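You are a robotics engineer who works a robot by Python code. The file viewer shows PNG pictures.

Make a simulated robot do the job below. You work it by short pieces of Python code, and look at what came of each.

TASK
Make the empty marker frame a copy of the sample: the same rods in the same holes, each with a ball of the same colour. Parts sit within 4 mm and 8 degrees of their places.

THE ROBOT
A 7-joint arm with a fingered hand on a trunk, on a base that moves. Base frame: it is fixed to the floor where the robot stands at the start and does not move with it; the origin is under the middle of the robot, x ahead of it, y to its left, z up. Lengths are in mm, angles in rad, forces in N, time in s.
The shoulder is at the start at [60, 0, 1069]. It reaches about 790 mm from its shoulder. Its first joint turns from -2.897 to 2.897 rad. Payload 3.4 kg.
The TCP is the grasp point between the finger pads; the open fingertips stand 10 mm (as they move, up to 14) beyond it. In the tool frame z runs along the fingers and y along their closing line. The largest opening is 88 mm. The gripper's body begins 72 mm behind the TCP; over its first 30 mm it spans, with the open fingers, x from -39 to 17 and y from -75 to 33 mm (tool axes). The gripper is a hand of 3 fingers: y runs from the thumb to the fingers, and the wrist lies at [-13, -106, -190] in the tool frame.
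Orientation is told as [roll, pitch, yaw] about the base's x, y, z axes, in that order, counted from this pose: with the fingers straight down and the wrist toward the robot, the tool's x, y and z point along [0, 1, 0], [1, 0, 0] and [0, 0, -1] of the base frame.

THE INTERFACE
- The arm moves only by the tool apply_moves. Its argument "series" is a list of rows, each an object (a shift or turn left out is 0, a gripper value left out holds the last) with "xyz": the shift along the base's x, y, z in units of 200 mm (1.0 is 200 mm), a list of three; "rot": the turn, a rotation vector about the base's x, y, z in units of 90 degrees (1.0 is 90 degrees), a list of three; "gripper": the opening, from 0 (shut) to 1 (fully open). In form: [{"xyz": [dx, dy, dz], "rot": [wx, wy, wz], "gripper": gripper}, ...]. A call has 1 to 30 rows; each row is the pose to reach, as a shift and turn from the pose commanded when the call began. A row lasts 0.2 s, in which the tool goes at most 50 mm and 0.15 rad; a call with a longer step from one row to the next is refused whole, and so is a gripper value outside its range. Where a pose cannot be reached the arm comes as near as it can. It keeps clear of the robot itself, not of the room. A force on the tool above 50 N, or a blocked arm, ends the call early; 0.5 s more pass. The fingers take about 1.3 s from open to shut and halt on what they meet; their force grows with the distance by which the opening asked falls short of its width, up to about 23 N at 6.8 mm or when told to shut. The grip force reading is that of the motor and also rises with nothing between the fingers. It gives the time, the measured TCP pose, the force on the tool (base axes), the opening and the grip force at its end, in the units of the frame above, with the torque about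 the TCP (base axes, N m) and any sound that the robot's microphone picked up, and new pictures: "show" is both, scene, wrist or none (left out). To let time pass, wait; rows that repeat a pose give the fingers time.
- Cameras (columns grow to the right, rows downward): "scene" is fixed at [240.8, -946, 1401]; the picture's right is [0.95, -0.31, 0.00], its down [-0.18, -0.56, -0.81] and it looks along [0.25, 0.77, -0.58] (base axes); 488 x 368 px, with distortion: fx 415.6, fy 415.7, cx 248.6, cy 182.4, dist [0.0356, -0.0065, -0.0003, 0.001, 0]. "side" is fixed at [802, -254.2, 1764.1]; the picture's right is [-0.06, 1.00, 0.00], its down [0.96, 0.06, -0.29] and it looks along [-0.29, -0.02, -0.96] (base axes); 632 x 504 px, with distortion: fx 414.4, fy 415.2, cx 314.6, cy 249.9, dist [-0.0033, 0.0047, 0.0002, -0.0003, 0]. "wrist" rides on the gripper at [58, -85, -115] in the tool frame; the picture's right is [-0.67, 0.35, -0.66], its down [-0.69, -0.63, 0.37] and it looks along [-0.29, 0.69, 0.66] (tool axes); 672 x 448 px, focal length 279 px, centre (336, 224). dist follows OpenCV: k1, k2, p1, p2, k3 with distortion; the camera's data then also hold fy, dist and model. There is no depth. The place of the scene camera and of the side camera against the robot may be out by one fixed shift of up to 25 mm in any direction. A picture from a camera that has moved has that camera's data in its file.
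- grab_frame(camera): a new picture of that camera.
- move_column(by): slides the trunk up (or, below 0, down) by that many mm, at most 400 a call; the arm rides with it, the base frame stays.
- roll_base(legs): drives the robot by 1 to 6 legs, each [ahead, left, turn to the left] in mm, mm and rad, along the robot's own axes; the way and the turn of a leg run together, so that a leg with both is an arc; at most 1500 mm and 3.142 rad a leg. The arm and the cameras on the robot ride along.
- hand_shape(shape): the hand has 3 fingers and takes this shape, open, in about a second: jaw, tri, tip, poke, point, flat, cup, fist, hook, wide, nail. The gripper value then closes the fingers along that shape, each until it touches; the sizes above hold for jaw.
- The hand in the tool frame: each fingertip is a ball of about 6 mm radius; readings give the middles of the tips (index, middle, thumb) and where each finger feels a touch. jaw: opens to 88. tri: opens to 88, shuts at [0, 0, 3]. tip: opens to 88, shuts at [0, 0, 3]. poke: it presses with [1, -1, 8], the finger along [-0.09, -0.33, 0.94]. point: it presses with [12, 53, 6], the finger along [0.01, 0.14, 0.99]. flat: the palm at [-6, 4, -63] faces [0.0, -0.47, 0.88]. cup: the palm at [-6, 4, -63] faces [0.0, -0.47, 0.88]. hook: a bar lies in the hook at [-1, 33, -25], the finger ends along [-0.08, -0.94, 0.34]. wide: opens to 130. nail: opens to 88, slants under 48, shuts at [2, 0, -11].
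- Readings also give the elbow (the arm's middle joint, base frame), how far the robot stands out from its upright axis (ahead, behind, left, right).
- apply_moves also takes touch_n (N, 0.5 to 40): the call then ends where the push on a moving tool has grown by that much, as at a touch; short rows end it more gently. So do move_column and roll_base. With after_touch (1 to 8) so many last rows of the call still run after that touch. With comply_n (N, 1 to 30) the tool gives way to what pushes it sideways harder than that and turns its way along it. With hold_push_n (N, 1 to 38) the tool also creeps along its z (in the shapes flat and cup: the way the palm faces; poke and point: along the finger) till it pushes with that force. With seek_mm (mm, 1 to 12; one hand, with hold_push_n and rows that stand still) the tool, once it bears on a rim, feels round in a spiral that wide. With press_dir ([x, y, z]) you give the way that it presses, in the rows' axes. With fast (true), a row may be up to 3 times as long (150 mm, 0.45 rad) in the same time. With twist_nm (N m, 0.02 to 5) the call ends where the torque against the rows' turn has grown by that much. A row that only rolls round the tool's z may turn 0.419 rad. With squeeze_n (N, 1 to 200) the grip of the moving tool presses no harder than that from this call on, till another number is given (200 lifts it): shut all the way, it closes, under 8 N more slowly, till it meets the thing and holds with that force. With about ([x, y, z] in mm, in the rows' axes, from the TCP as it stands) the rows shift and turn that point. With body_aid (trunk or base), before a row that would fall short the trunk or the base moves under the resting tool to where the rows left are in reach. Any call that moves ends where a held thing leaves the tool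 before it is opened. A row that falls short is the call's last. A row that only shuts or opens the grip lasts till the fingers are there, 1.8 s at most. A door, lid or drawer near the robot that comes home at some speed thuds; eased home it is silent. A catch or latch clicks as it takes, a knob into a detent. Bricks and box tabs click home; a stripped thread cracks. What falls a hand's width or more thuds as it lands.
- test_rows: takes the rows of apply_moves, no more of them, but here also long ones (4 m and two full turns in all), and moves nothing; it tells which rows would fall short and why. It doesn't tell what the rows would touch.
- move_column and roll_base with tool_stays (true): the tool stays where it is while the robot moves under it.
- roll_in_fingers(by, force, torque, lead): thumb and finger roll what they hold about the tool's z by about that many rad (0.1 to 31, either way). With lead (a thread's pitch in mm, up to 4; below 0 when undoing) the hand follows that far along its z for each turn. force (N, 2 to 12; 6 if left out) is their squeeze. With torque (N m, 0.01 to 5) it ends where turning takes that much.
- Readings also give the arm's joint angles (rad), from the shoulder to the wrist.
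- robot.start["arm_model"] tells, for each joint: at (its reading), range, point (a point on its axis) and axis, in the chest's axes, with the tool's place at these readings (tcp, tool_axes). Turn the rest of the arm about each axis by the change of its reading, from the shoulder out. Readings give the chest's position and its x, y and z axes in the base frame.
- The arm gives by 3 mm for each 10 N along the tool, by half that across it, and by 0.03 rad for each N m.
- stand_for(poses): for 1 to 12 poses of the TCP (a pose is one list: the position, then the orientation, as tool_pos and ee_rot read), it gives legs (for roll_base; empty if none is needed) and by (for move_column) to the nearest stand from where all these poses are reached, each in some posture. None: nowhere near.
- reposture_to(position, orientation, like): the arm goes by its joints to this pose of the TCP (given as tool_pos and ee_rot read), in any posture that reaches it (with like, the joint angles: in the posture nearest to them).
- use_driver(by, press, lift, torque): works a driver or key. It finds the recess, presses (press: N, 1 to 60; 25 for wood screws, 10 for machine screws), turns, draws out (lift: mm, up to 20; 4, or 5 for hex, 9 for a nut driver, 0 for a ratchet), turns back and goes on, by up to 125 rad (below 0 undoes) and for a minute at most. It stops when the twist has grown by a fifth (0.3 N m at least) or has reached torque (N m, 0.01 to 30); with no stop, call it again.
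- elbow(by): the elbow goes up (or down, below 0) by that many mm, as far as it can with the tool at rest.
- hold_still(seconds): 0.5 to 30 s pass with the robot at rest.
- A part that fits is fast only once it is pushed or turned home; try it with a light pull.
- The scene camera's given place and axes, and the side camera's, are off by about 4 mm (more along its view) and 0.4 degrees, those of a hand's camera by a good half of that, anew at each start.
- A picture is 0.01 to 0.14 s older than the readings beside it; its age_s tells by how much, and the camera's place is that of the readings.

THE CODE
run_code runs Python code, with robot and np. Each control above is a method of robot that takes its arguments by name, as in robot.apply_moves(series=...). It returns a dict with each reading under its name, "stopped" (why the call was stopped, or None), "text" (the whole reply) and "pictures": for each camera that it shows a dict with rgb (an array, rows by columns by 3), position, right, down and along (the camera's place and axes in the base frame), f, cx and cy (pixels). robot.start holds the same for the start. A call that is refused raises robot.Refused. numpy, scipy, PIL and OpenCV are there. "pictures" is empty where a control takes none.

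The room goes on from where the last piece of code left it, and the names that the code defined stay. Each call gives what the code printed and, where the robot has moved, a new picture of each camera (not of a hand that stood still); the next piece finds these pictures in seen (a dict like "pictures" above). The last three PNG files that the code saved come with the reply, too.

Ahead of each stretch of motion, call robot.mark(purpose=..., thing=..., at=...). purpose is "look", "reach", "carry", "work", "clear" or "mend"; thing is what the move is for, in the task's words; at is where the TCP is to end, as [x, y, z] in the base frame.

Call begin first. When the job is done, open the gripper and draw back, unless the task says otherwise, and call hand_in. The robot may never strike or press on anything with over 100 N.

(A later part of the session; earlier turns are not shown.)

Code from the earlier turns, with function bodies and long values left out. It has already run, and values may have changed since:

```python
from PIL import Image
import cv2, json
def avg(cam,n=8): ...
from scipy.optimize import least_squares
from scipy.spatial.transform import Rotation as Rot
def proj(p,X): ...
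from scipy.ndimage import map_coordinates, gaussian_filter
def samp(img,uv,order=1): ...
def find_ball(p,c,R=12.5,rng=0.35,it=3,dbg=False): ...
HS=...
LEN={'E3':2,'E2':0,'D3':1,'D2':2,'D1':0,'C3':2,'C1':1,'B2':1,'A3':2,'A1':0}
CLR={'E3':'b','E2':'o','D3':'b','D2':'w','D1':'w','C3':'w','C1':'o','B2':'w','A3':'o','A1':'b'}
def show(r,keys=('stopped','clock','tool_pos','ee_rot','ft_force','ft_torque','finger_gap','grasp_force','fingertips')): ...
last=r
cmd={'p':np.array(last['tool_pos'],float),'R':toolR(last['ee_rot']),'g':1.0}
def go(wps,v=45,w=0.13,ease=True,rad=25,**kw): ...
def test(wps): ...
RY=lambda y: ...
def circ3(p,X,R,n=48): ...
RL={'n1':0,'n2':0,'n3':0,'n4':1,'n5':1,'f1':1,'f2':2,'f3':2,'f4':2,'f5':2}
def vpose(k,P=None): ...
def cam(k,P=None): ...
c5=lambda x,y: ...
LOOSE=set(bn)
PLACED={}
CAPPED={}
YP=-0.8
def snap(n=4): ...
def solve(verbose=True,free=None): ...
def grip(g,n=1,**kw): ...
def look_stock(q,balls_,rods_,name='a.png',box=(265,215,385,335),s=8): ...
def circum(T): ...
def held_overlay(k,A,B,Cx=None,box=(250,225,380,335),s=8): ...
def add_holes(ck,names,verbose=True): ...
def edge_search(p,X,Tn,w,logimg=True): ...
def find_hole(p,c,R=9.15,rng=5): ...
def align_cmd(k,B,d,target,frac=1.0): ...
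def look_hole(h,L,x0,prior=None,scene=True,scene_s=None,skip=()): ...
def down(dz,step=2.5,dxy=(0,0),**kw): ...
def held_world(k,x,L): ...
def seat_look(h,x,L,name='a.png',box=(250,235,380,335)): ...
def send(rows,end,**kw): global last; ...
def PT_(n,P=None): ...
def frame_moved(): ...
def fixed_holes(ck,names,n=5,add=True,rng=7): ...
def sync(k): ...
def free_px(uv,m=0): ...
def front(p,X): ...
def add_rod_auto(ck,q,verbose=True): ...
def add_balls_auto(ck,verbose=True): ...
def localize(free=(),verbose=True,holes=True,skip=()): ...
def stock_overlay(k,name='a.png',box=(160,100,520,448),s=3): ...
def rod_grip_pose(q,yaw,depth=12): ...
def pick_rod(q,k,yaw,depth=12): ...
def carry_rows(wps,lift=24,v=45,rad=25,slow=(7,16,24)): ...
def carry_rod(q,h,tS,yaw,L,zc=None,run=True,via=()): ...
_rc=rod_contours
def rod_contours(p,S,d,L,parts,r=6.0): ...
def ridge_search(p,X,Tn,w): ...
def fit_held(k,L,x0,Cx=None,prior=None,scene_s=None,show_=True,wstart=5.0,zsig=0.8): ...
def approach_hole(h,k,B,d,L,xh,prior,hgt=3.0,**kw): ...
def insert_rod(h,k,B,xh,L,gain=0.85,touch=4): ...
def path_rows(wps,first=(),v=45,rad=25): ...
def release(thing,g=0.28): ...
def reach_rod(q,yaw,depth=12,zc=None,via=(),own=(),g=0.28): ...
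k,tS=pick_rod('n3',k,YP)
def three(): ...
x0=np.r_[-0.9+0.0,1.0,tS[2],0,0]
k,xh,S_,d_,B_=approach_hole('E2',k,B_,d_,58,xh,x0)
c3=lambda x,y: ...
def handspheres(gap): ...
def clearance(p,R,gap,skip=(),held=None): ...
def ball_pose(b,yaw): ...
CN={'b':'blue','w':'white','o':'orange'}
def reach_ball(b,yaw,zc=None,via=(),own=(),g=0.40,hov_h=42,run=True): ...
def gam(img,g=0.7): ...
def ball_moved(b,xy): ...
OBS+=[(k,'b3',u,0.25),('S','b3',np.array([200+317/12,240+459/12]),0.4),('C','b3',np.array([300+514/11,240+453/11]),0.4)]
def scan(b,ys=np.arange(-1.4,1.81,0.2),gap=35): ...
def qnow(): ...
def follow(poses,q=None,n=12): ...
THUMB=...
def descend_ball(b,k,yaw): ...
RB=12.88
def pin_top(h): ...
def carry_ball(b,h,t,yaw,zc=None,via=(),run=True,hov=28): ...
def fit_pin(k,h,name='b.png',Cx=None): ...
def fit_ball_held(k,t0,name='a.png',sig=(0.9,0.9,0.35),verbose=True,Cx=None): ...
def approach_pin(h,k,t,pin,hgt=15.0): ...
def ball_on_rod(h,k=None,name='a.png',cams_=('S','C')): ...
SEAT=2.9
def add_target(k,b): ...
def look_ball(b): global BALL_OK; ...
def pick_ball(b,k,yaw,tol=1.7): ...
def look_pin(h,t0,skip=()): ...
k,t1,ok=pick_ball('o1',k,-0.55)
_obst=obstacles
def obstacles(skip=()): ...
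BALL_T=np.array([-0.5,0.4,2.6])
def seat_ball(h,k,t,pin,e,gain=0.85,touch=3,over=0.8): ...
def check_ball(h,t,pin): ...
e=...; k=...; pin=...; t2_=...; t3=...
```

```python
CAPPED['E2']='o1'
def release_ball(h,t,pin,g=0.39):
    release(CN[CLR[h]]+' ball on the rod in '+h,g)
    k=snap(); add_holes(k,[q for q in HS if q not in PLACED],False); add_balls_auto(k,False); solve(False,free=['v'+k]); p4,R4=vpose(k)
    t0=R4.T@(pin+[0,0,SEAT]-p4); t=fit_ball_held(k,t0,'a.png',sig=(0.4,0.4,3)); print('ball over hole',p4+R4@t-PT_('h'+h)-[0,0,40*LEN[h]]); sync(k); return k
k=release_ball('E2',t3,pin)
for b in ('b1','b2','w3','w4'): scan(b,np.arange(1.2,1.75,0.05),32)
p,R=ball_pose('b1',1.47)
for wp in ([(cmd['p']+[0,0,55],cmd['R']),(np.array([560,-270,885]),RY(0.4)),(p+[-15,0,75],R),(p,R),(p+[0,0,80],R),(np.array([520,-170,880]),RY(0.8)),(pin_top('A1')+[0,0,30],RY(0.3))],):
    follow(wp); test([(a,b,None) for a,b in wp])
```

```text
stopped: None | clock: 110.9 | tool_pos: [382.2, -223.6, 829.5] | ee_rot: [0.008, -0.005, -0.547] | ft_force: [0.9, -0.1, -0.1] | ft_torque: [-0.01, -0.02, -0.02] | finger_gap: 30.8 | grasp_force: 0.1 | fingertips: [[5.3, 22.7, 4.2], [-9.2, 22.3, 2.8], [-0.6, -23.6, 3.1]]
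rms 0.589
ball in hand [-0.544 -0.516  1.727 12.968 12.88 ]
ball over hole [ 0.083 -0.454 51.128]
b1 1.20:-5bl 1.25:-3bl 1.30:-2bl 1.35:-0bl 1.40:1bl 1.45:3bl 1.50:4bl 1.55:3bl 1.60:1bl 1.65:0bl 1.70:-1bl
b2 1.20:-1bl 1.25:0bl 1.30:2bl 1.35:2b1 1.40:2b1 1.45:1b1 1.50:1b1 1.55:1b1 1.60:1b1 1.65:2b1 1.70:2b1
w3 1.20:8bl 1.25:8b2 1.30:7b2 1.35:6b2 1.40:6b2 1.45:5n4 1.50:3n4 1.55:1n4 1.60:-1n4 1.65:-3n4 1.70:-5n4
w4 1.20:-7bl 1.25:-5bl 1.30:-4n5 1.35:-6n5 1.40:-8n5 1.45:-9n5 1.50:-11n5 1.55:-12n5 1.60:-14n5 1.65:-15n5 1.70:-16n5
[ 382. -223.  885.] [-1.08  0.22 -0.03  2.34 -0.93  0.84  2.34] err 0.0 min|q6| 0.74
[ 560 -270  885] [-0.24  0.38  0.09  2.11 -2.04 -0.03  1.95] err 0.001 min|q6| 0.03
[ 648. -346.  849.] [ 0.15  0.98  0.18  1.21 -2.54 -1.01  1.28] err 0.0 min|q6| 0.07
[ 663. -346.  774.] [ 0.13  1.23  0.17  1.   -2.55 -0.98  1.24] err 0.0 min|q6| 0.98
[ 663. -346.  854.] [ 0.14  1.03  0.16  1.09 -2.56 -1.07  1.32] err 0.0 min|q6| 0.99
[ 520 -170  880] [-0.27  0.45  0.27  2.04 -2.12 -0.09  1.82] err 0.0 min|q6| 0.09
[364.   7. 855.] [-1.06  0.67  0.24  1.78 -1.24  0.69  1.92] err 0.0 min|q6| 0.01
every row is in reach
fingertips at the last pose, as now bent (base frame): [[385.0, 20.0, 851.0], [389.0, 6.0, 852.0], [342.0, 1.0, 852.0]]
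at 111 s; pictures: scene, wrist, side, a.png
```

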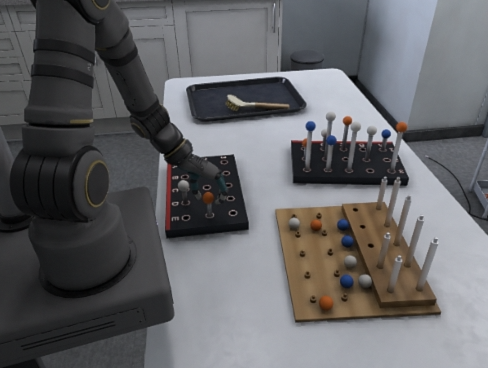

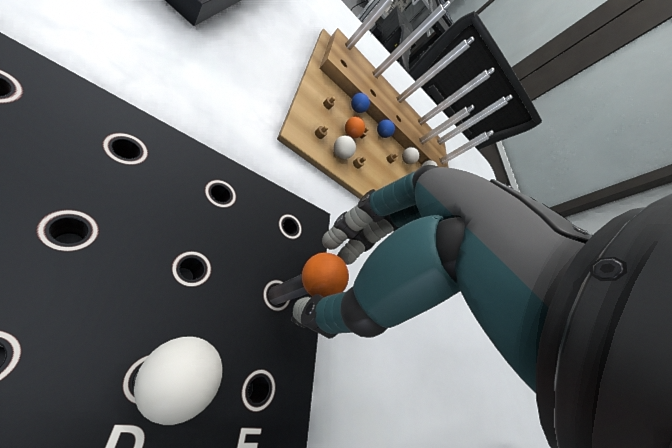

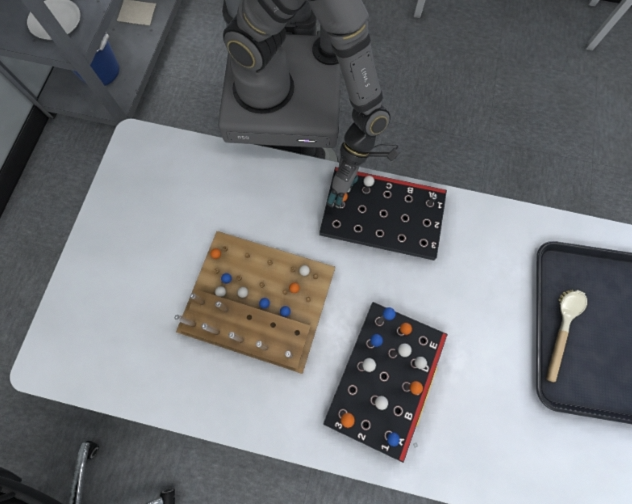

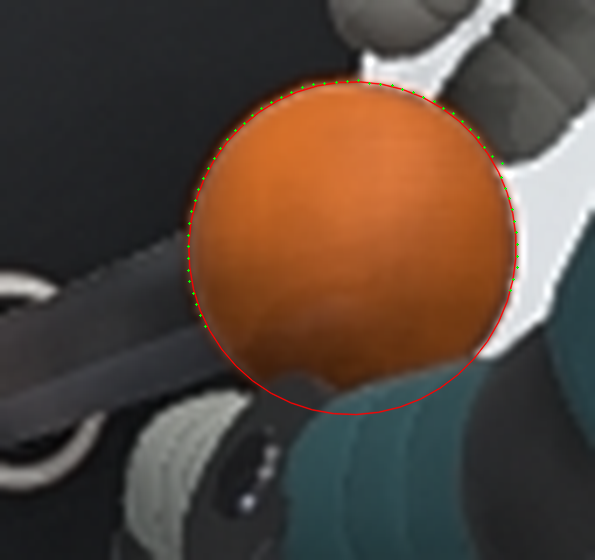

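```python
k=reach_ball('b1',1.5,own=['E2'],zc=890,via=[((560,-280,890),0.75)],g=0.375)
print(last['text'])
```

```text
20 [(28.9, 'b1'), (31.0, 'block'), (33.2, 'b2'), (35.5, 'D1ball')] every row is in reach
stopped: None | clock: 116.5 | tool_pos: [662.3, -344.9, 814.5] | ee_rot: [-0.002, 0.006, 1.501] | ft_force: [0.8, -0.2, -0.2] | ft_torque: [0.02, -0.01, 0.0] | finger_gap: 30.1 | grasp_force: 0.0 | fingertips: [[5.3, 22.7, 4.2], [-8.8, 21.4, 2.0], [0.2, -23.2, 2.8]]
w1 [-2.  -1.8] | o2 [-2.1 -1.7] | b2 [-3.2 -2.2] | sE3 [-0.9 -0.6] | sE2 [-0.9 -0.7] | sD3 [-1.3 -0.4] | sD2 [-0.9 -0.4] | sC3 [-1.5 -0.5] | sC1 [-0.7 -0.3] | f2 [-1.2 -1.5 -0.1] [21, 24] True | f1 [-1.3 -1.5 -0.1] [23, 23] True | rms 0.456
W47 off [ 1.12  1.14 -0.26] [-0.006 -0.004  0.001] d [ 1.602 -0.245  0.659]
target [-0.137  0.086] 12.91 0.85
rms 0.456
ball in tool [ 0.712 -0.556 44.37 ] True
clock: 116.5
tool_pos: [662.3, -344.9, 814.5]
ee_rot: [-0.002, 0.006, 1.501]
ft_force: [0.8, -0.2, -0.2]
ft_torque: [0.02, -0.01, 0.0]
finger_gap: 30.1
grasp_force: 0.0
shape: jaw
fingertips: [[5.3, 22.7, 4.2], [-8.8, 21.4, 2.0], [0.2, -23.2, 2.8]]
joint angles: [0.086, 1.131, 0.089, 1.035, -2.489, -1.061, 1.241]
elbow: [391.8, -451.8, 1150.9]
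joints allow a turn about the tool's z of: [1.396, -0.349]
trunk travel left (down, up): [-543.0, 47.0]
robot x, y, heading: [82.8, -432.3, 0.001]
stands out: [636.0, 248.0, 266.0, 266.0]
chest position: [81.3, -431.3, 1070.4]
chest axes: [[1.0, 0.0012, -0.0002], [-0.0012, 1.0, -0.0005], [0.0002, 0.0005, 1.0]]
at 116 s; pictures: scene, wrist, side, b.png
```

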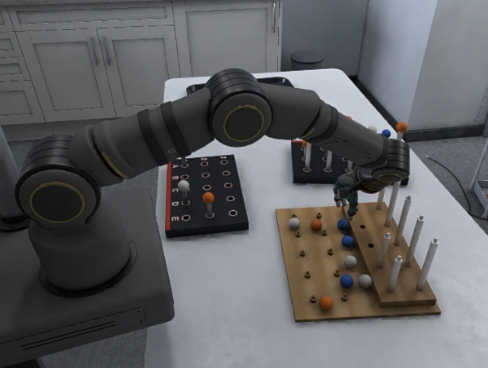

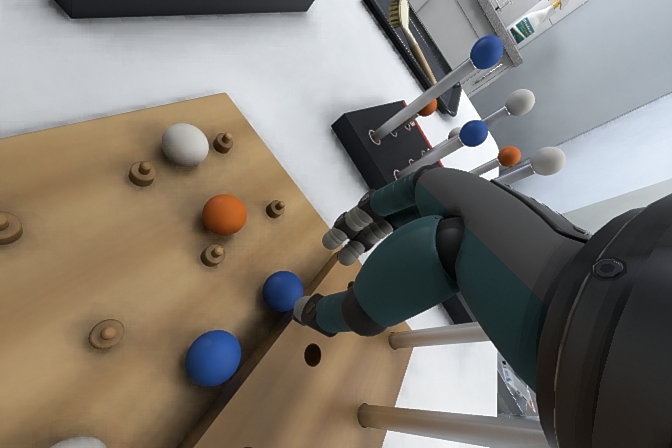

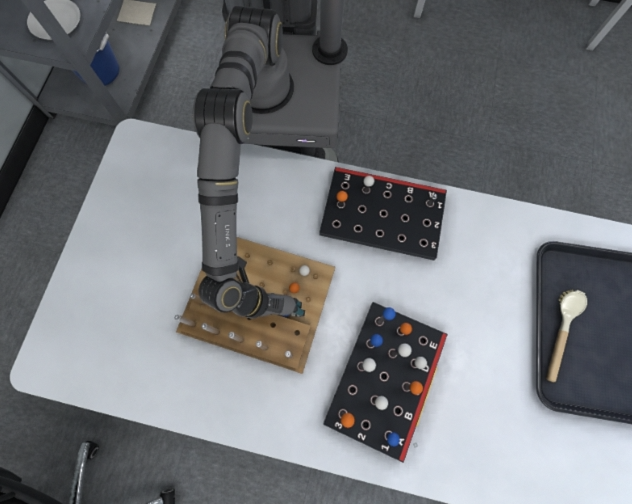

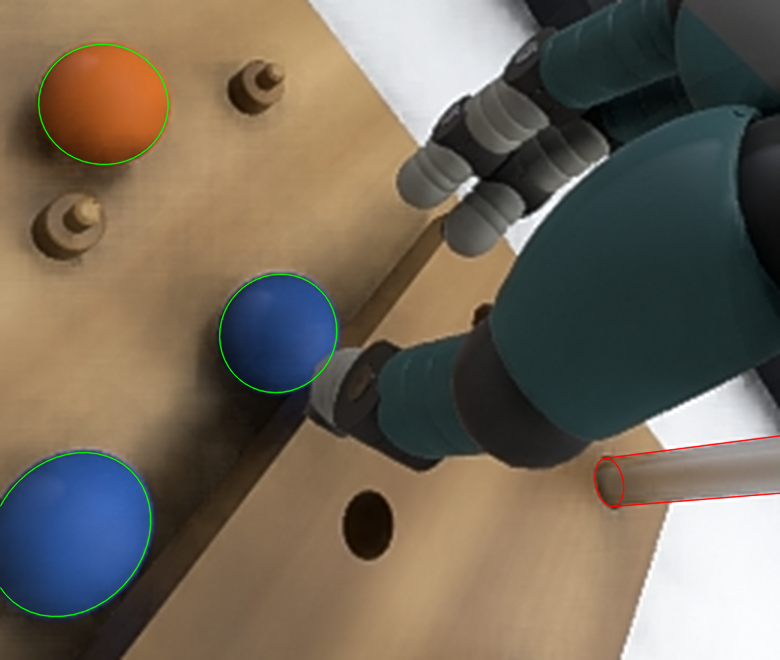

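```python
def pick_ball(b,k,yaw,tol=1.7,guard=None,shift=(0,0,0)):
    sync(k); pg,Rg=ball_pose(b,yaw); pg=pg+Rg@np.array(shift,float); kw={} if guard is None else {'touch_n':guard}
    r=go([(pg,Rg,None)],v=18 if guard is None else 10,w=0.05,**kw); show(r)
    k=localize(verbose=False,holes=False); p4,R4=vpose(k); tb=R4.T@(PT_(b)-p4); tb=fit_ball_held(k,tb,'b.png'); print('ball in tool',tb)
    if r['stopped'] or r.get('touch') or np.abs(tb-BALL_T+shift).max()>tol: print('NOT CLOSED',r.get('touch')); return k,tb,False
    r=grip(0.0,squeeze_n=5); show(r); print(r.get('touch')); LOOSE.discard(b)
    k=localize(verbose=False,holes=False); t1=fit_ball_held(k,tb,'c.png'); return k,t1,three()
k,t1,ok=pick_ball('b1',k,1.5,guard=4); print(ok)
```

```text
stopped: None | clock: 118.7 | tool_pos: [662.8, -346.1, 774.1] | ee_rot: [0.003, -0.005, 1.502] | ft_force: [0.2, -0.1, 0.1] | ft_torque: [0.01, -0.01, -0.01] | finger_gap: 30.1 | grasp_force: 0.1 | fingertips: [[5.3, 22.7, 4.2], [-8.8, 21.4, 2.0], [0.2, -23.2, 2.8]]
rms 0.627
W48 off [0.02 0.14 0.37] [0.004 0.003 0.002] d [-0.166 -0.266  0.192]
ball in hand [-0.524  0.381  2.938 12.974 12.88 ]
ball in tool [-0.524  0.381  2.938]
stopped: None | clock: 120.0 | tool_pos: [662.9, -346.1, 774.4] | ee_rot: [0.003, -0.005, 1.502] | ft_force: [-0.1, 0.0, -0.1] | ft_torque: [-0.03, 0.0, -0.03] | finger_gap: 16.2 | grasp_force: 3.4 | fingertips: [[6.5, 14.3, 5.2], [-8.9, 14.4, 3.1], [-0.9, -18.1, 2.9]]
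[[4.1, 10.5, 5.5], [-6.7, 11.1, 4.0], [-1.8, -13.7, 4.3]]
rms 0.636
W49 off [0.08 0.08 0.63] [0.005 0.002 0.002] d [-0.184 -0.323  0.144]
ball in hand [-0.883 -0.024  2.943 12.952 12.88 ]
True
at 120 s; pictures: scene, wrist, side, b.png, c.png
```

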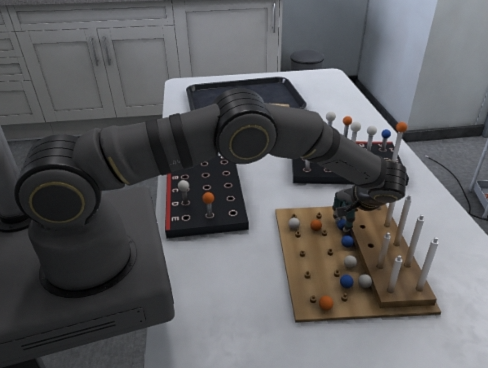

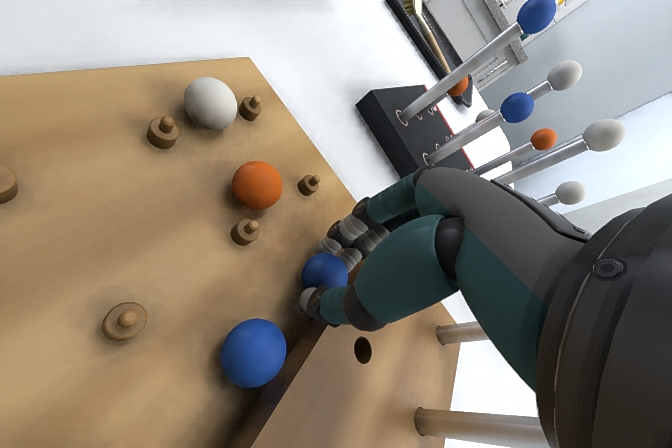

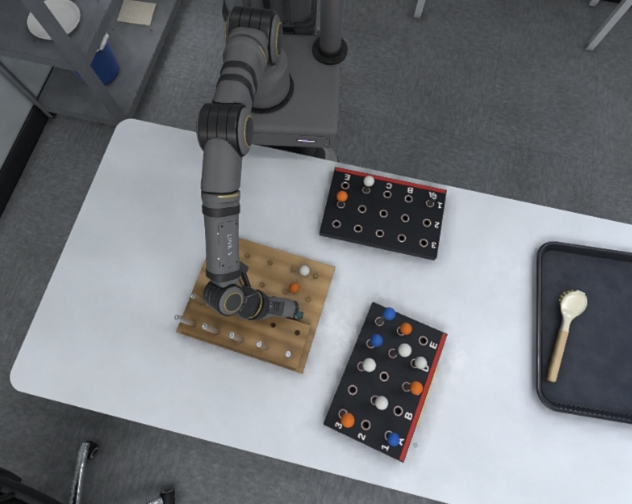

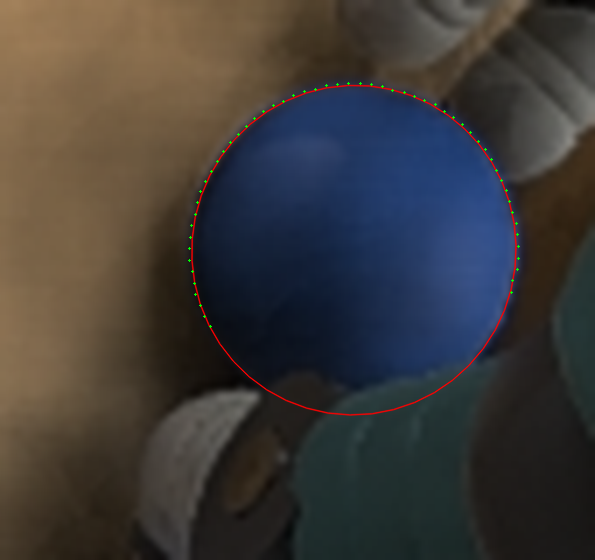

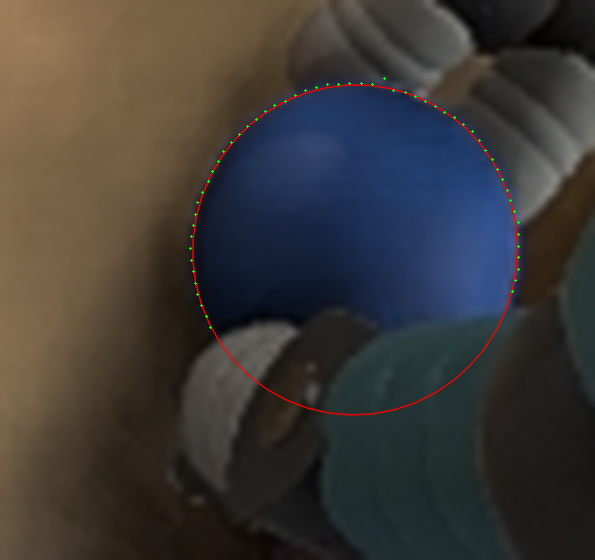

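```python
def place_ball(b,h,t1,yaw,**kw):
    global k,t2_,pin,e,t3
    if not carry_ball(b,h,t1,yaw,**kw): return False
    if not three(): print('grip changed'); return False
    k,t2_,pin=look_pin(h,t1); Image.open('a.png').save('c.png')
    if np.abs(t2_-t1).max()>1.5: print('ball shifted'); return False
    k,t2_,e=approach_pin(h,k,t2_,pin)
    if np.hypot(*e[:2])>1.9: print('not aligned'); return False
    k,t3,e=seat_ball(h,k,t2_,pin,e); return e[2]<4.2
sync(k); print(place_ball('b1','A1',t1,0.0,zc=880,via=[((530,-190,880),0.75)])); print(last['joint angles'])
```

```text
17 [(3.4, 'block'), (13.0, 'A1'), (14.9, 'b2'), (26.6, 'f3')] [(13.0, 'A1'), (26.6, 'f3'), (36.9, 'f2'), (43.6, 'f4')] every row is in reach
stopped: None | clock: 125.2 | tool_pos: [364.3, 8.1, 855.7] | ee_rot: [-0.004, -0.003, -0.003] | ft_force: [0.7, -0.1, 0.6] | ft_torque: [-0.01, 0.03, 0.0] | finger_gap: 14.6 | grasp_force: 4.8 | fingertips: [[5.1, 13.8, 4.0], [-8.9, 14.4, 3.1], [-0.2, -17.5, 2.9]]
[[4.0, 10.8, 4.8], [-6.3, 10.6, 4.6], [-1.1, -13.1, 3.9]]
rms 0.601
ball in hand [-0.908 -0.065  2.931 12.989 12.88 ]
pin offset [-0.166 -0.193 -0.147 -0.127]
W50 n 13 ball - pin [ 0.032 -0.098 28.665] off [-0.099 -0.268  0.649] [-0.004 -0.002 -0.004]
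stopped: None | clock: 126.3 | tool_pos: [364.2, 7.7, 842.9] | ee_rot: [-0.004, -0.003, -0.005] | ft_force: [1.2, -0.6, 0.0] | ft_torque: [-0.03, 0.01, 0.03] | finger_gap: 14.1 | grasp_force: 5.2 | fingertips: [[5.1, 13.8, 4.0], [-8.9, 14.4, 3.1], [-2.6, -16.8, 3.3]]
rms 0.567
ball in hand [-1.407 -0.109  2.898 12.92  12.88 ]
W51 ball - pin [-0.647 -1.215 14.929] off [-0.598 -0.716 -0.106]
stopped: None | clock: 128.2 | tool_pos: [364.0, 9.9, 831.1] | ee_rot: [-0.002, -0.003, -0.005] | ft_force: [0.2, 0.0, 2.7] | ft_torque: [0.0, -0.01, 0.02] | finger_gap: 15.2 | grasp_force: 5.0 | fingertips: [[5.1, 13.8, 4.0], [-8.9, 14.4, 3.1], [-1.1, -16.5, 2.6]]
[[3.7, 11.1, 5.2], [-7.5, 11.1, 4.0], [-1.0, -13.4, 4.1]]
rms 0.576
ball in hand [-1.245  0.512  2.95  12.987 12.33 ]
W52 ball - pin [0.283 0.557 3.488] (seated: 0,0,2.9) off [-0.242  0.576  1.443]
True
[-1.168, 0.801, 0.173, 1.613, -1.079, 0.873, 2.072]
at 128 s; pictures: scene, wrist, side, c.png, b.png, a.png
```

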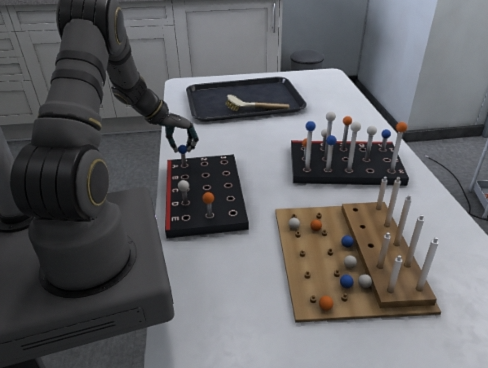

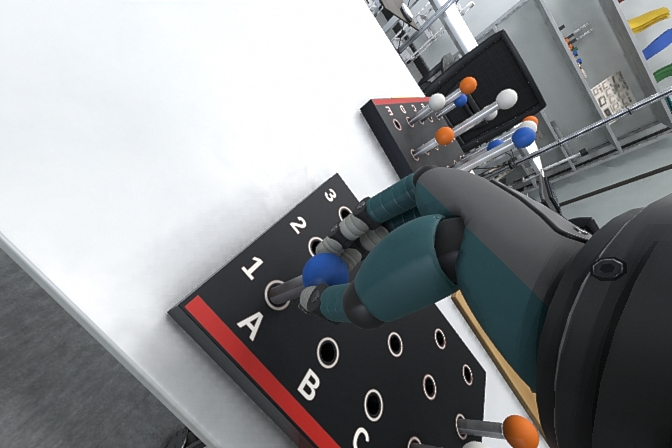

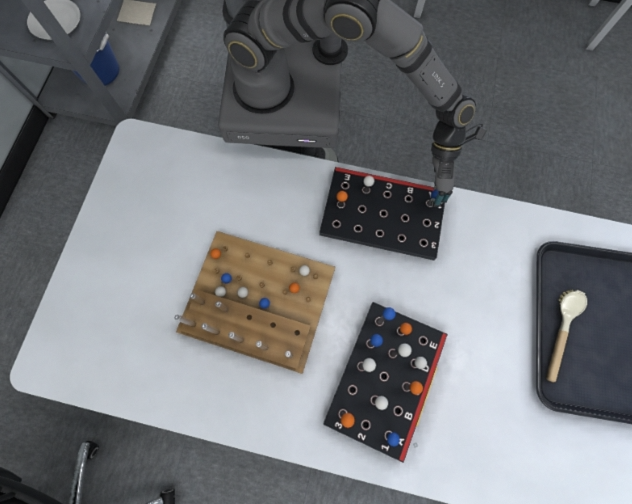

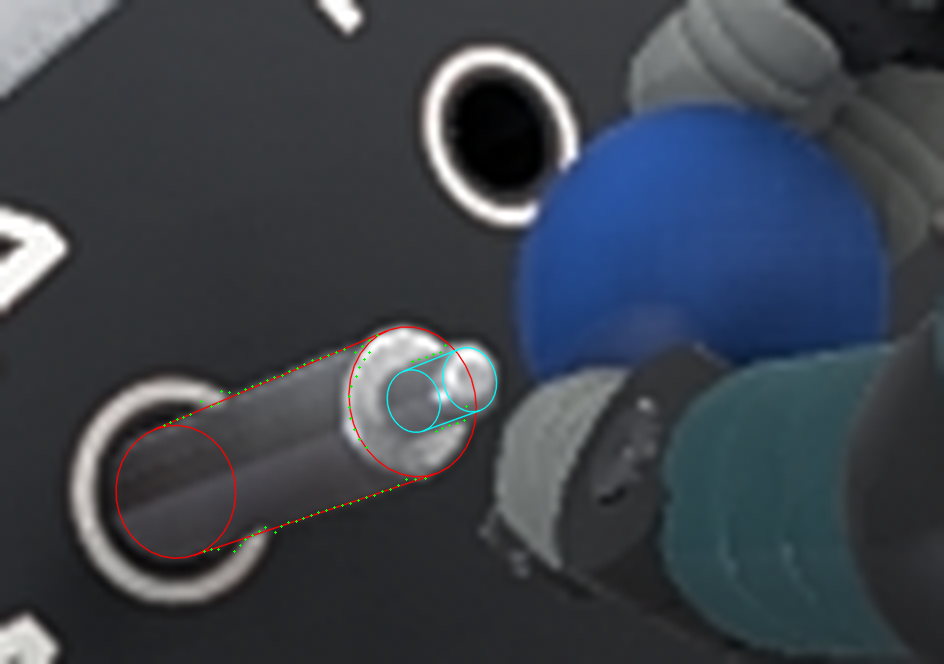

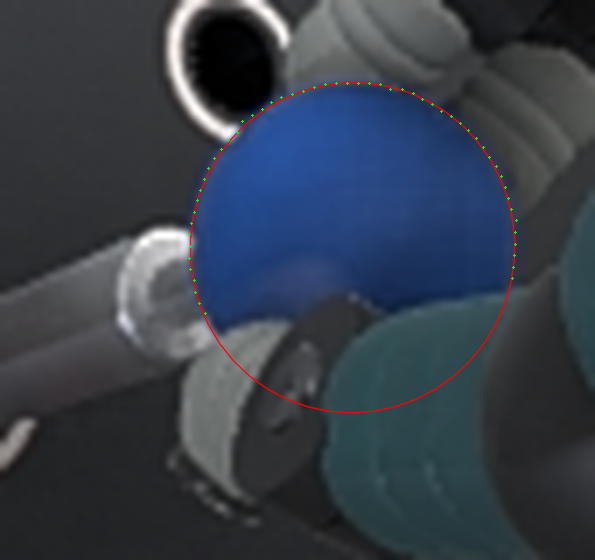

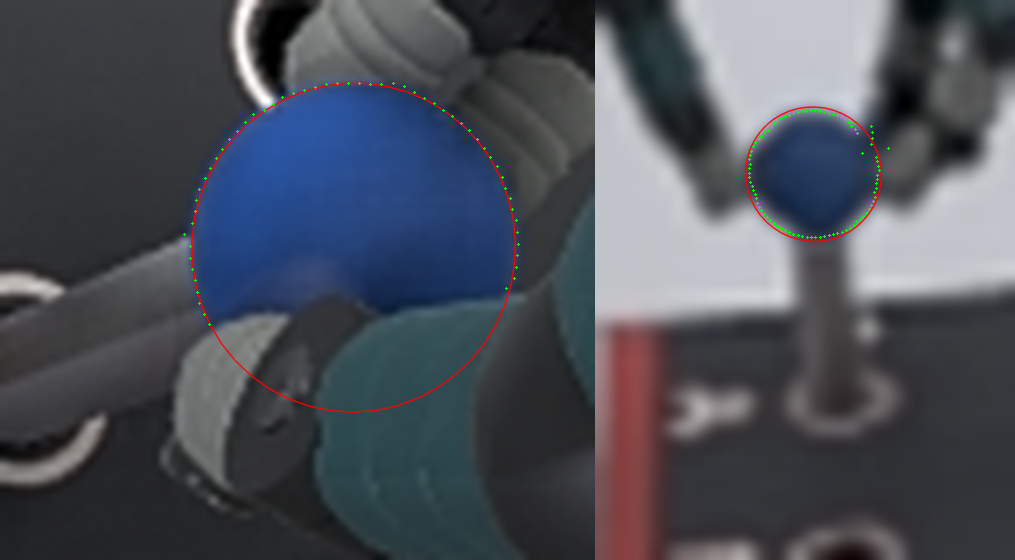

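```python
CAPPED['A1']='b1'; k=release_ball('A1',t3,pin)
k=reach_rod('n4',YP,own=['A1'],zc=905); print(last['joint angles'])
```

```text
stopped: None | clock: 129.4 | tool_pos: [363.8, 9.1, 828.6] | ee_rot: [-0.004, -0.003, -0.005] | ft_force: [-0.4, 0.1, 0.3] | ft_torque: [-0.02, 0.0, 0.02] | finger_gap: 34.3 | grasp_force: 0.1 | fingertips: [[5.2, 23.5, 2.8], [-8.7, 22.5, 2.8], [-0.1, -23.9, 2.9]]
rms 0.553
ball in hand [-1.837 -0.164  0.948 12.964 12.88 ]
ball over hole [-0.141 -0.146 51.365]
17 [(10.9, 'n4'), (12.8, 'f4'), (27.7, 'f5'), (34.2, 'n5')] [(6.8, 'A1ball'), (19.0, 'A1'), (138.9, 'D1ball'), (148.0, 'D1')] every row is in reach
stopped: None | clock: 134.1 | tool_pos: [668.3, -485.2, 876.3] | ee_rot: [0.0, 0.0, -0.794] | ft_force: [-0.5, 0.6, 0.4] | ft_torque: [0.01, -0.01, -0.01] | finger_gap: 24.6 | grasp_force: 0.1 | fingertips: [[4.6, 18.7, 3.9], [-8.5, 18.8, 2.6], [0.5, -18.9, 1.8]]
w3 [-0.4  0.2] | b2 [-0.3  0.1] | w4 [-0.4  0.2] | b3 [-0.2 -0.4] | n4 [ 0.5  0.9 -0.1] [23, 16] True | f2 [-0.3 -1.1 -0.2] [23, 20] True | f3 [-0.1 -0.4 -0.1] [19, 22] True | f4 [-0.3 -0.6 -0.1] [22, 23] True | W54 []
rms 0.4
W54 off [-0.77  0.32 -0.97] [ 0.001 -0.001  0.005] d [ 0.034 -0.184  0.344]
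rod in tool [-0.82   1.751 18.031]
[-0.155, 0.689, -0.166, 1.627, -0.796, 0.517, 1.487]
at 134 s; pictures: scene, wrist, side, a.png, b.png
```

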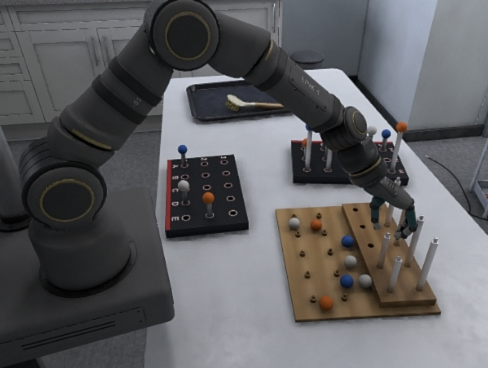

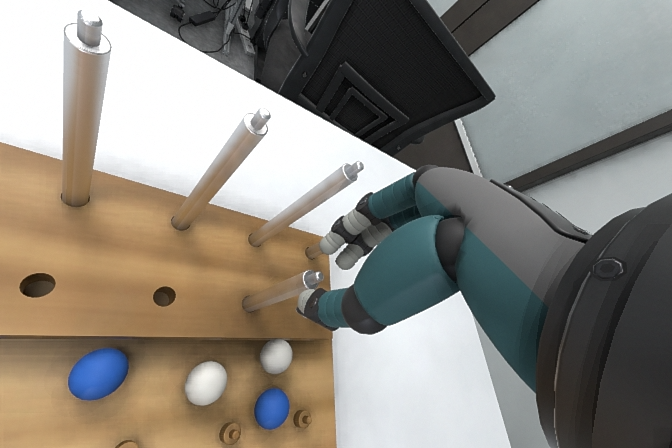

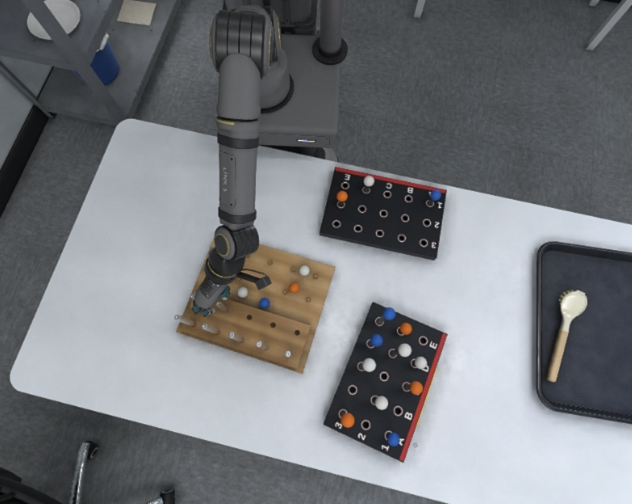

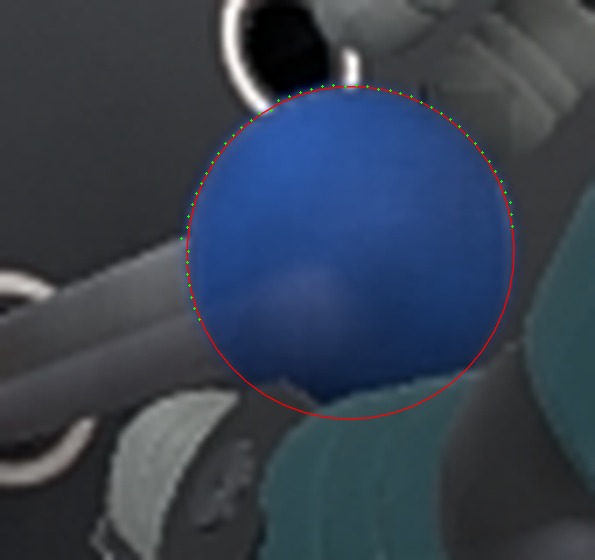

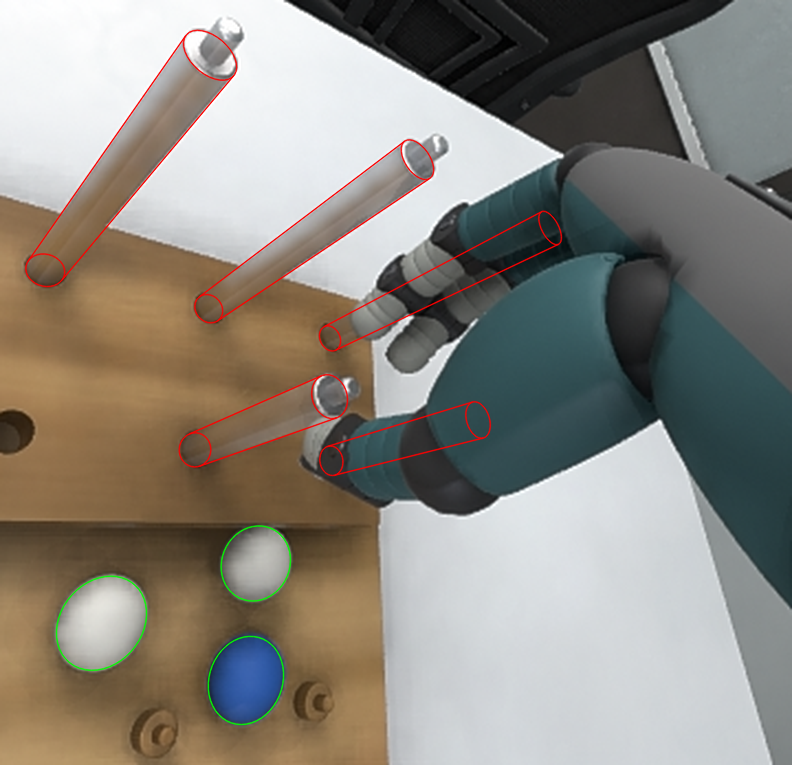

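```python
def coarse_held(k,L,x0):
    p4,R4=vpose(k); pw=cam(k); best=[]; g=x0[:2]+x0[3:5]*(3-x0[2]); img=gaussian_filter(pw['rgb'],(0.6,0.6,0))
    for tx in np.arange(-0.1,0.101,0.008):
        for ty in np.arange(-0.13,0.091,0.008):
            x=np.r_[g-np.array([tx,ty])*(3-x0[2]),x0[2],tx,ty]; d=np.array([tx,ty,1.]); d/=np.linalg.norm(d); S=p4+R4@x[:3]; d=R4@d
            X,Tn=_rc(pw,S,d,L,[('+',40,L-2,14),('-',40,L-2,14),('cap',-1.1,1.1,12)]); uv=proj(pw,X); t=proj(pw,X+Tn*0.3)-uv; t/=np.linalg.norm(t,axis=1,keepdims=True); nr=np.c_[-t[:,1],t[:,0]]
            s=np.minimum(np.linalg.norm(samp(img,uv+nr)-samp(img,uv-nr),axis=1),35).mean(); best.append((s,tuple(x)))
    best.sort(reverse=True); return np.array(best[0][1])
def look_hole(h,L,x0,prior=None,scene=True,scene_s=None,skip=(),coarse=False):
    k=snap(); add_holes(k,[q for q in HS if q!=h and q not in PLACED and q not in skip],False); add_balls_auto(k,False); solve(False,free=['v'+k])
    Cx=avg('scene',4) if scene else None
    if coarse: x0=coarse_held(k,L,x0); print('coarse',x0)
    x,S,d,B=fit_held(k,L,x0,Cx,prior=prior,scene_s=scene_s,wstart=3.5); p4,R4=vpose(k)
    print(k,'n',sum(ob[0]==k for ob in OBS),'bottom - hole',B-PT_('h'+h),'dir',d,'off',p4-cmd['p'],Rot.from_matrix(R4@cmd['R'].T).as_rotvec())
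    return k,x,S,d,B
def fetch_rod(q,h,ypick,yplace,**kw):
    global k,tS,x0,xh,S_,d_,B_
    L=58+40*RL[q]; assert RL[q]==LEN[h]
    k,tS=pick_rod(q,k,ypick); Image.open('a.png').save('b.png')
    if not three(): print('not three'); return False
    if not carry_rod(q,h,tS,yplace,L,**kw): return False
    print(last.get('touch'),last['joint angles'])
    x0=np.r_[-1.0,1.0,tS[2],0,0]
    k,xh,S_,d_,B_=look_hole(h,L,x0,prior=x0,coarse=True); return True
fetch_rod('n4','B2',YP,-0.3)
```

```text
stopped: None | clock: 136.7 | tool_pos: [668.2, -484.8, 850.7] | ee_rot: [0.0, -0.001, -0.801] | ft_force: [0.0, -0.3, -0.6] | ft_torque: [0.01, 0.0, 0.02] | finger_gap: 6.8 | grasp_force: 4.8 | fingertips: [[4.2, 4.6, 2.5], [-9.1, 8.2, 3.1], [0.2, -8.9, 2.6]]
touch [[0.4, 3.0, 2.9], [-8.5, 5.4, 3.3], [-1.4, -5.1, 1.7]]
rms 0.691
W55 off [-0.07  0.    0.98] [-0.    -0.001 -0.003] d [-0.31  -0.425 -0.085]
rod in tool [-0.547  1.155 -8.016]
17 [(18.2, 'f4'), (27.2, 'n5'), (29.5, 'w4'), (33.5, 'w1')] every row is in reach
stopped: None | clock: 140.8 | tool_pos: [409.4, -55.8, 881.0] | ee_rot: [-0.001, -0.003, -0.306] | ft_force: [-0.6, -0.2, -0.9] | ft_torque: [-0.02, -0.01, 0.0] | finger_gap: 4.0 | grasp_force: 7.5 | fingertips: [[5.4, 2.9, 3.3], [-10.2, 9.3, 2.7], [0.2, -8.9, 2.6]]
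[[0.6, 2.8, 3.2], [-8.1, 4.8, 3.5], [-1.7, -4.9, 2.2]] [-1.045, 0.623, 0.162, 1.721, -0.937, 0.988, 2.093]
rms 0.567
coarse [-0.603  1.815 -8.016 -0.036 -0.074]
held [-4.59   1.984 -8.114  0.013 -0.07 ] bottom in tool [-3.327 -4.813 89.641] inl 0.91
W56 n 14 bottom - hole [-6.323 -1.15  14.712] dir [-0.061  0.031 -0.998] off [ 0.105 -0.13   0.373] [-0.002 -0.001 -0.004]
at 141 s; pictures: scene, wrist, side, b.png, a.png
```

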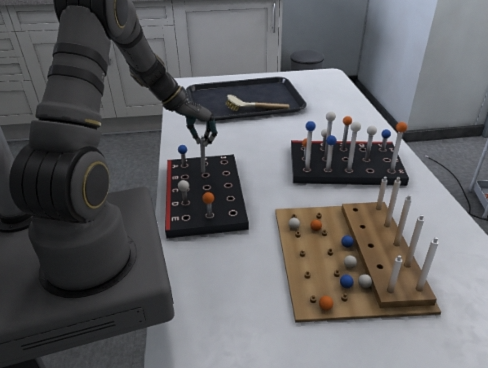

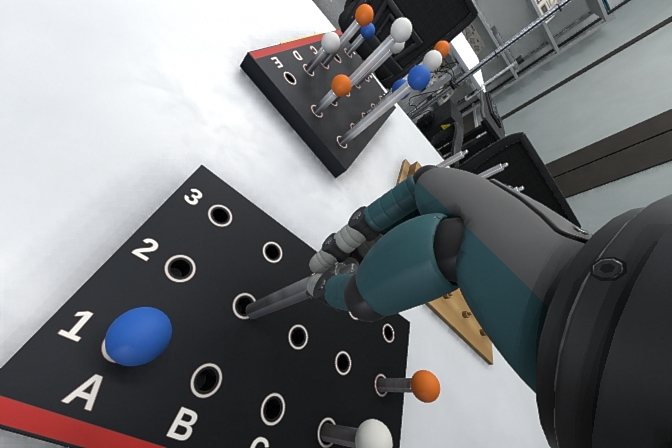

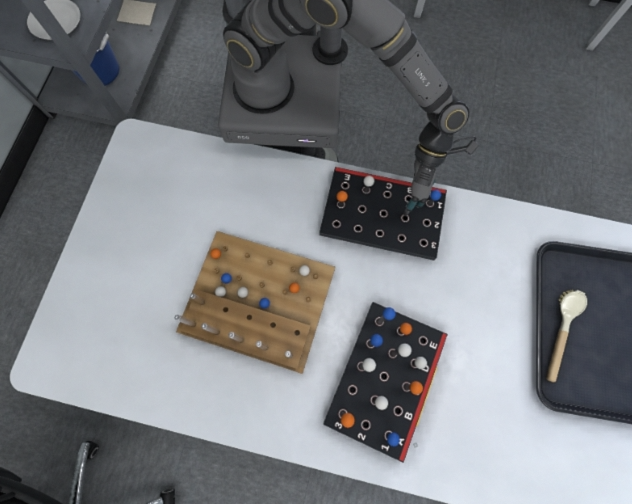

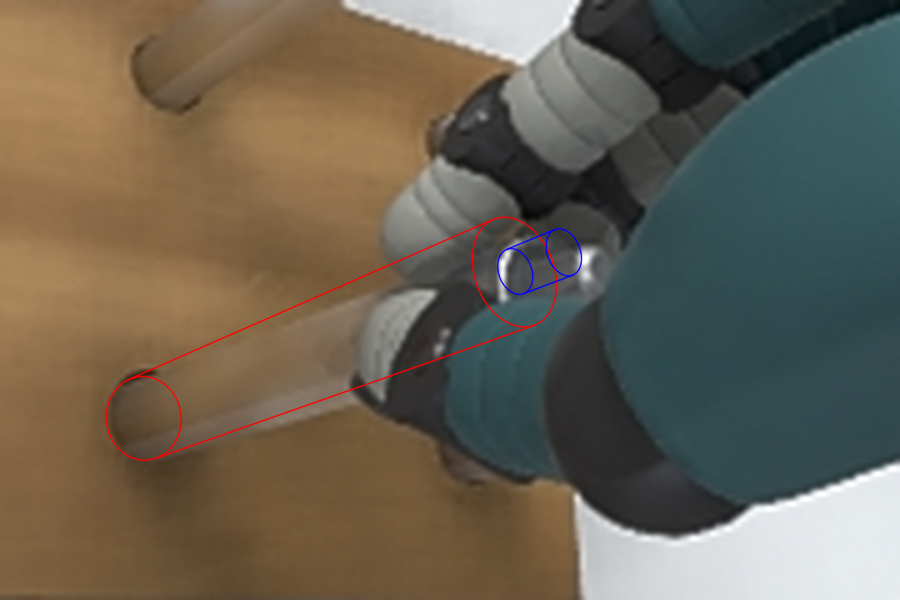

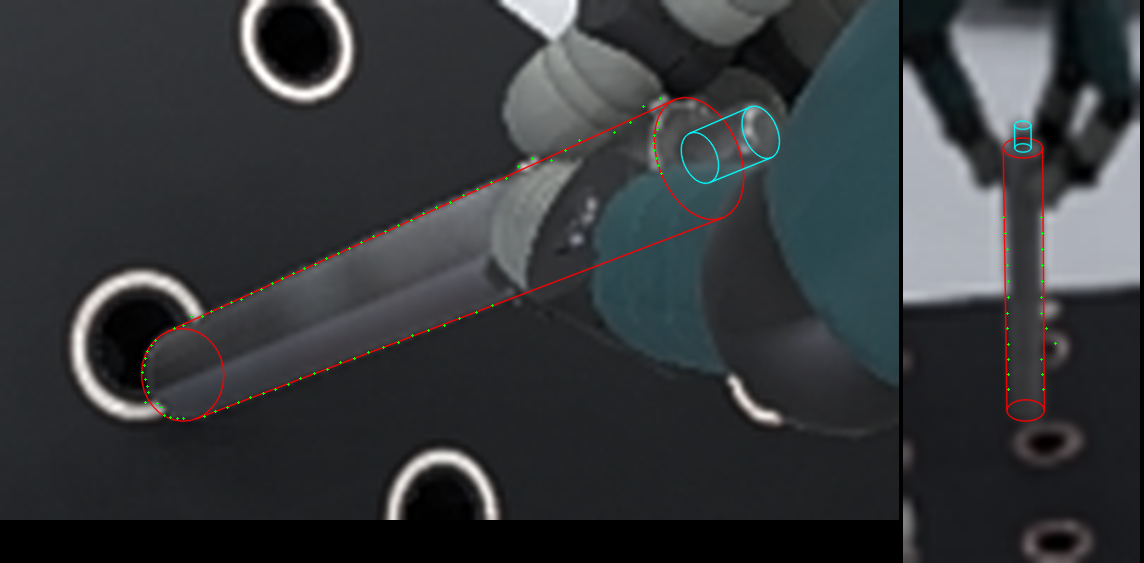

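```python
def touch_prior(z):
    T=np.array(last['touch'],float); f=least_squares(lambda c:np.hypot(*(T[:,:2]-c).T)-5.8,[-2.5,0]); return np.r_[f.x+[0.7,1.0],z,0,0]
x0=touch_prior(tS[2]); print(x0)
xh,S_,d_,B_=fit_held(k,98,xh,avg('scene',6),prior=x0,wstart=2.5); print(B_-PT_('hB2'))
k,xh,S_,d_,B_=approach_hole('B2',k,B_,d_,98,xh,x0); print(last.get('touch'))
```

```text
[-3.871  1.167 -8.016  0.     0.   ]
held [-4.567  1.937 -8.161  0.013 -0.069] bottom in tool [-3.318 -4.82  89.598] inl 0.92
[-6.327 -1.139 14.755]
stopped: None | clock: 141.8 | tool_pos: [409.3, -53.0, 871.0] | ee_rot: [-0.012, -0.062, -0.305] | ft_force: [0.7, 0.5, 0.5] | ft_torque: [-0.01, -0.02, 0.04] | finger_gap: 4.2 | grasp_force: 7.2 | fingertips: [[5.4, 2.9, 3.3], [-8.9, 9.0, 3.3], [0.2, -8.9, 2.6]]
rms 0.575
held [-4.621  1.821 -7.998  0.02  -0.07 ] bottom in tool [-2.62  -5.057 89.74 ] inl 0.88
W57 n 13 bottom - hole [-1.027  0.995  3.689] dir [-0.006  0.01  -1.   ] off [-0.345  0.045  0.862] [ 0.002  0.007 -0.001]
[[1.3, 2.2, 2.9], [-8.2, 4.8, 2.2], [-2.3, -5.0, 1.9]]
at 142 s; pictures: scene, wrist, side, a.png
```

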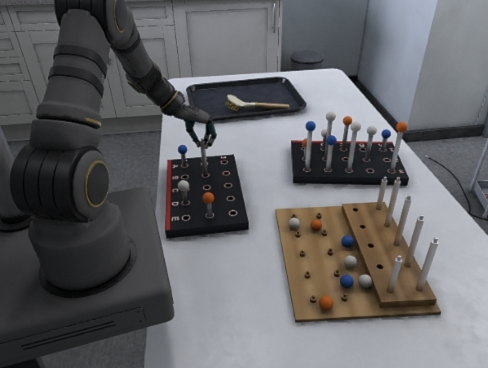

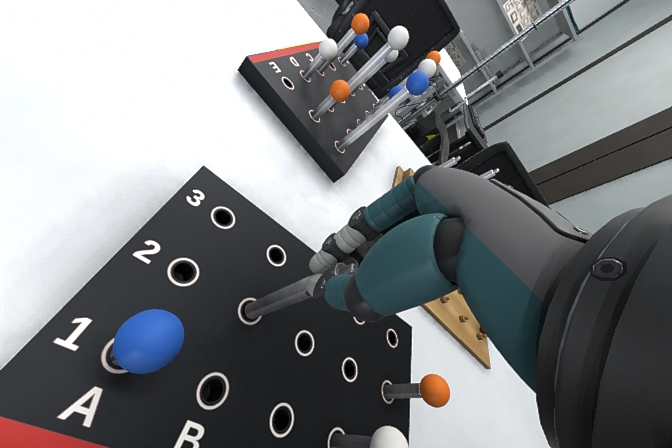

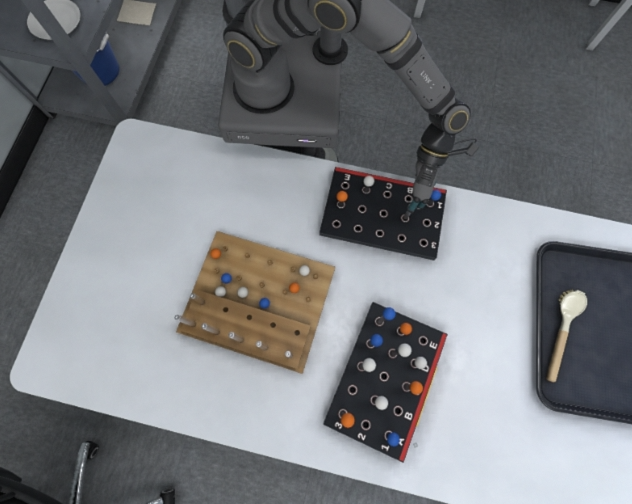

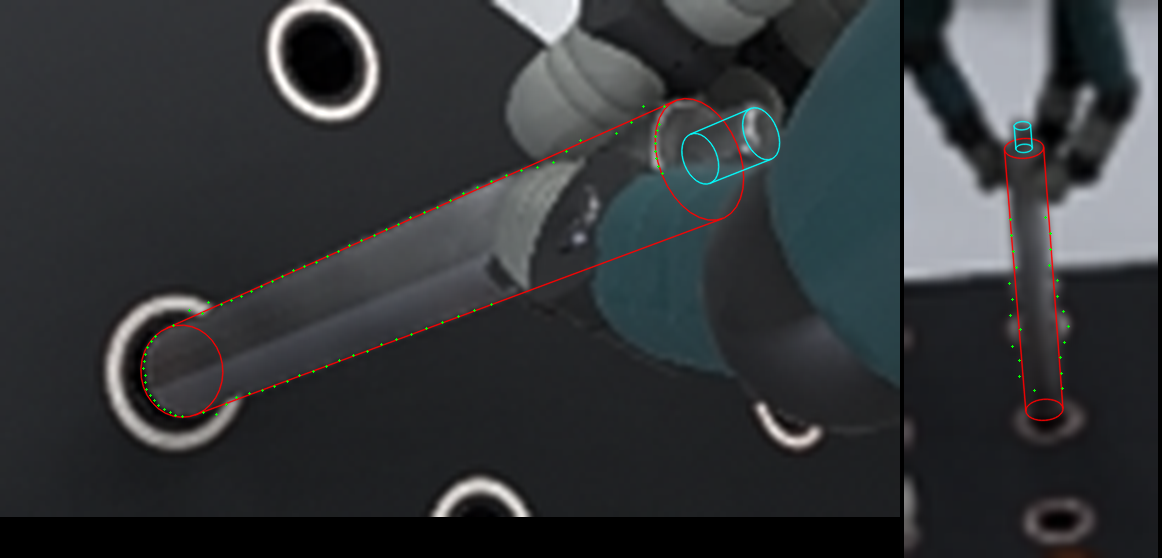

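```python
k,e=insert_rod('B2',k,B_,xh,98)
```

```text
stopped: None | clock: 144.5 | tool_pos: [410.0, -53.4, 848.1] | ee_rot: [-0.012, -0.062, -0.303] | ft_force: [0.0, -0.1, 0.3] | ft_torque: [0.04, 0.0, 0.01] | finger_gap: 5.3 | grasp_force: 6.8 | fingertips: [[5.4, 2.9, 3.3], [-10.4, 8.4, 3.1], [0.2, -8.9, 2.6]]
[[1.1, 2.2, 2.8], [-7.3, 5.3, 3.2], [-1.7, -4.6, 2.2]]
rms 0.601
W58 shoulder [ 0.27  -1.1   78.814] bottom [ -0.314  -0.005 -19.179] off [-0.206 -0.245  0.026]
at 145 s; pictures: scene, wrist, side, a.png
```

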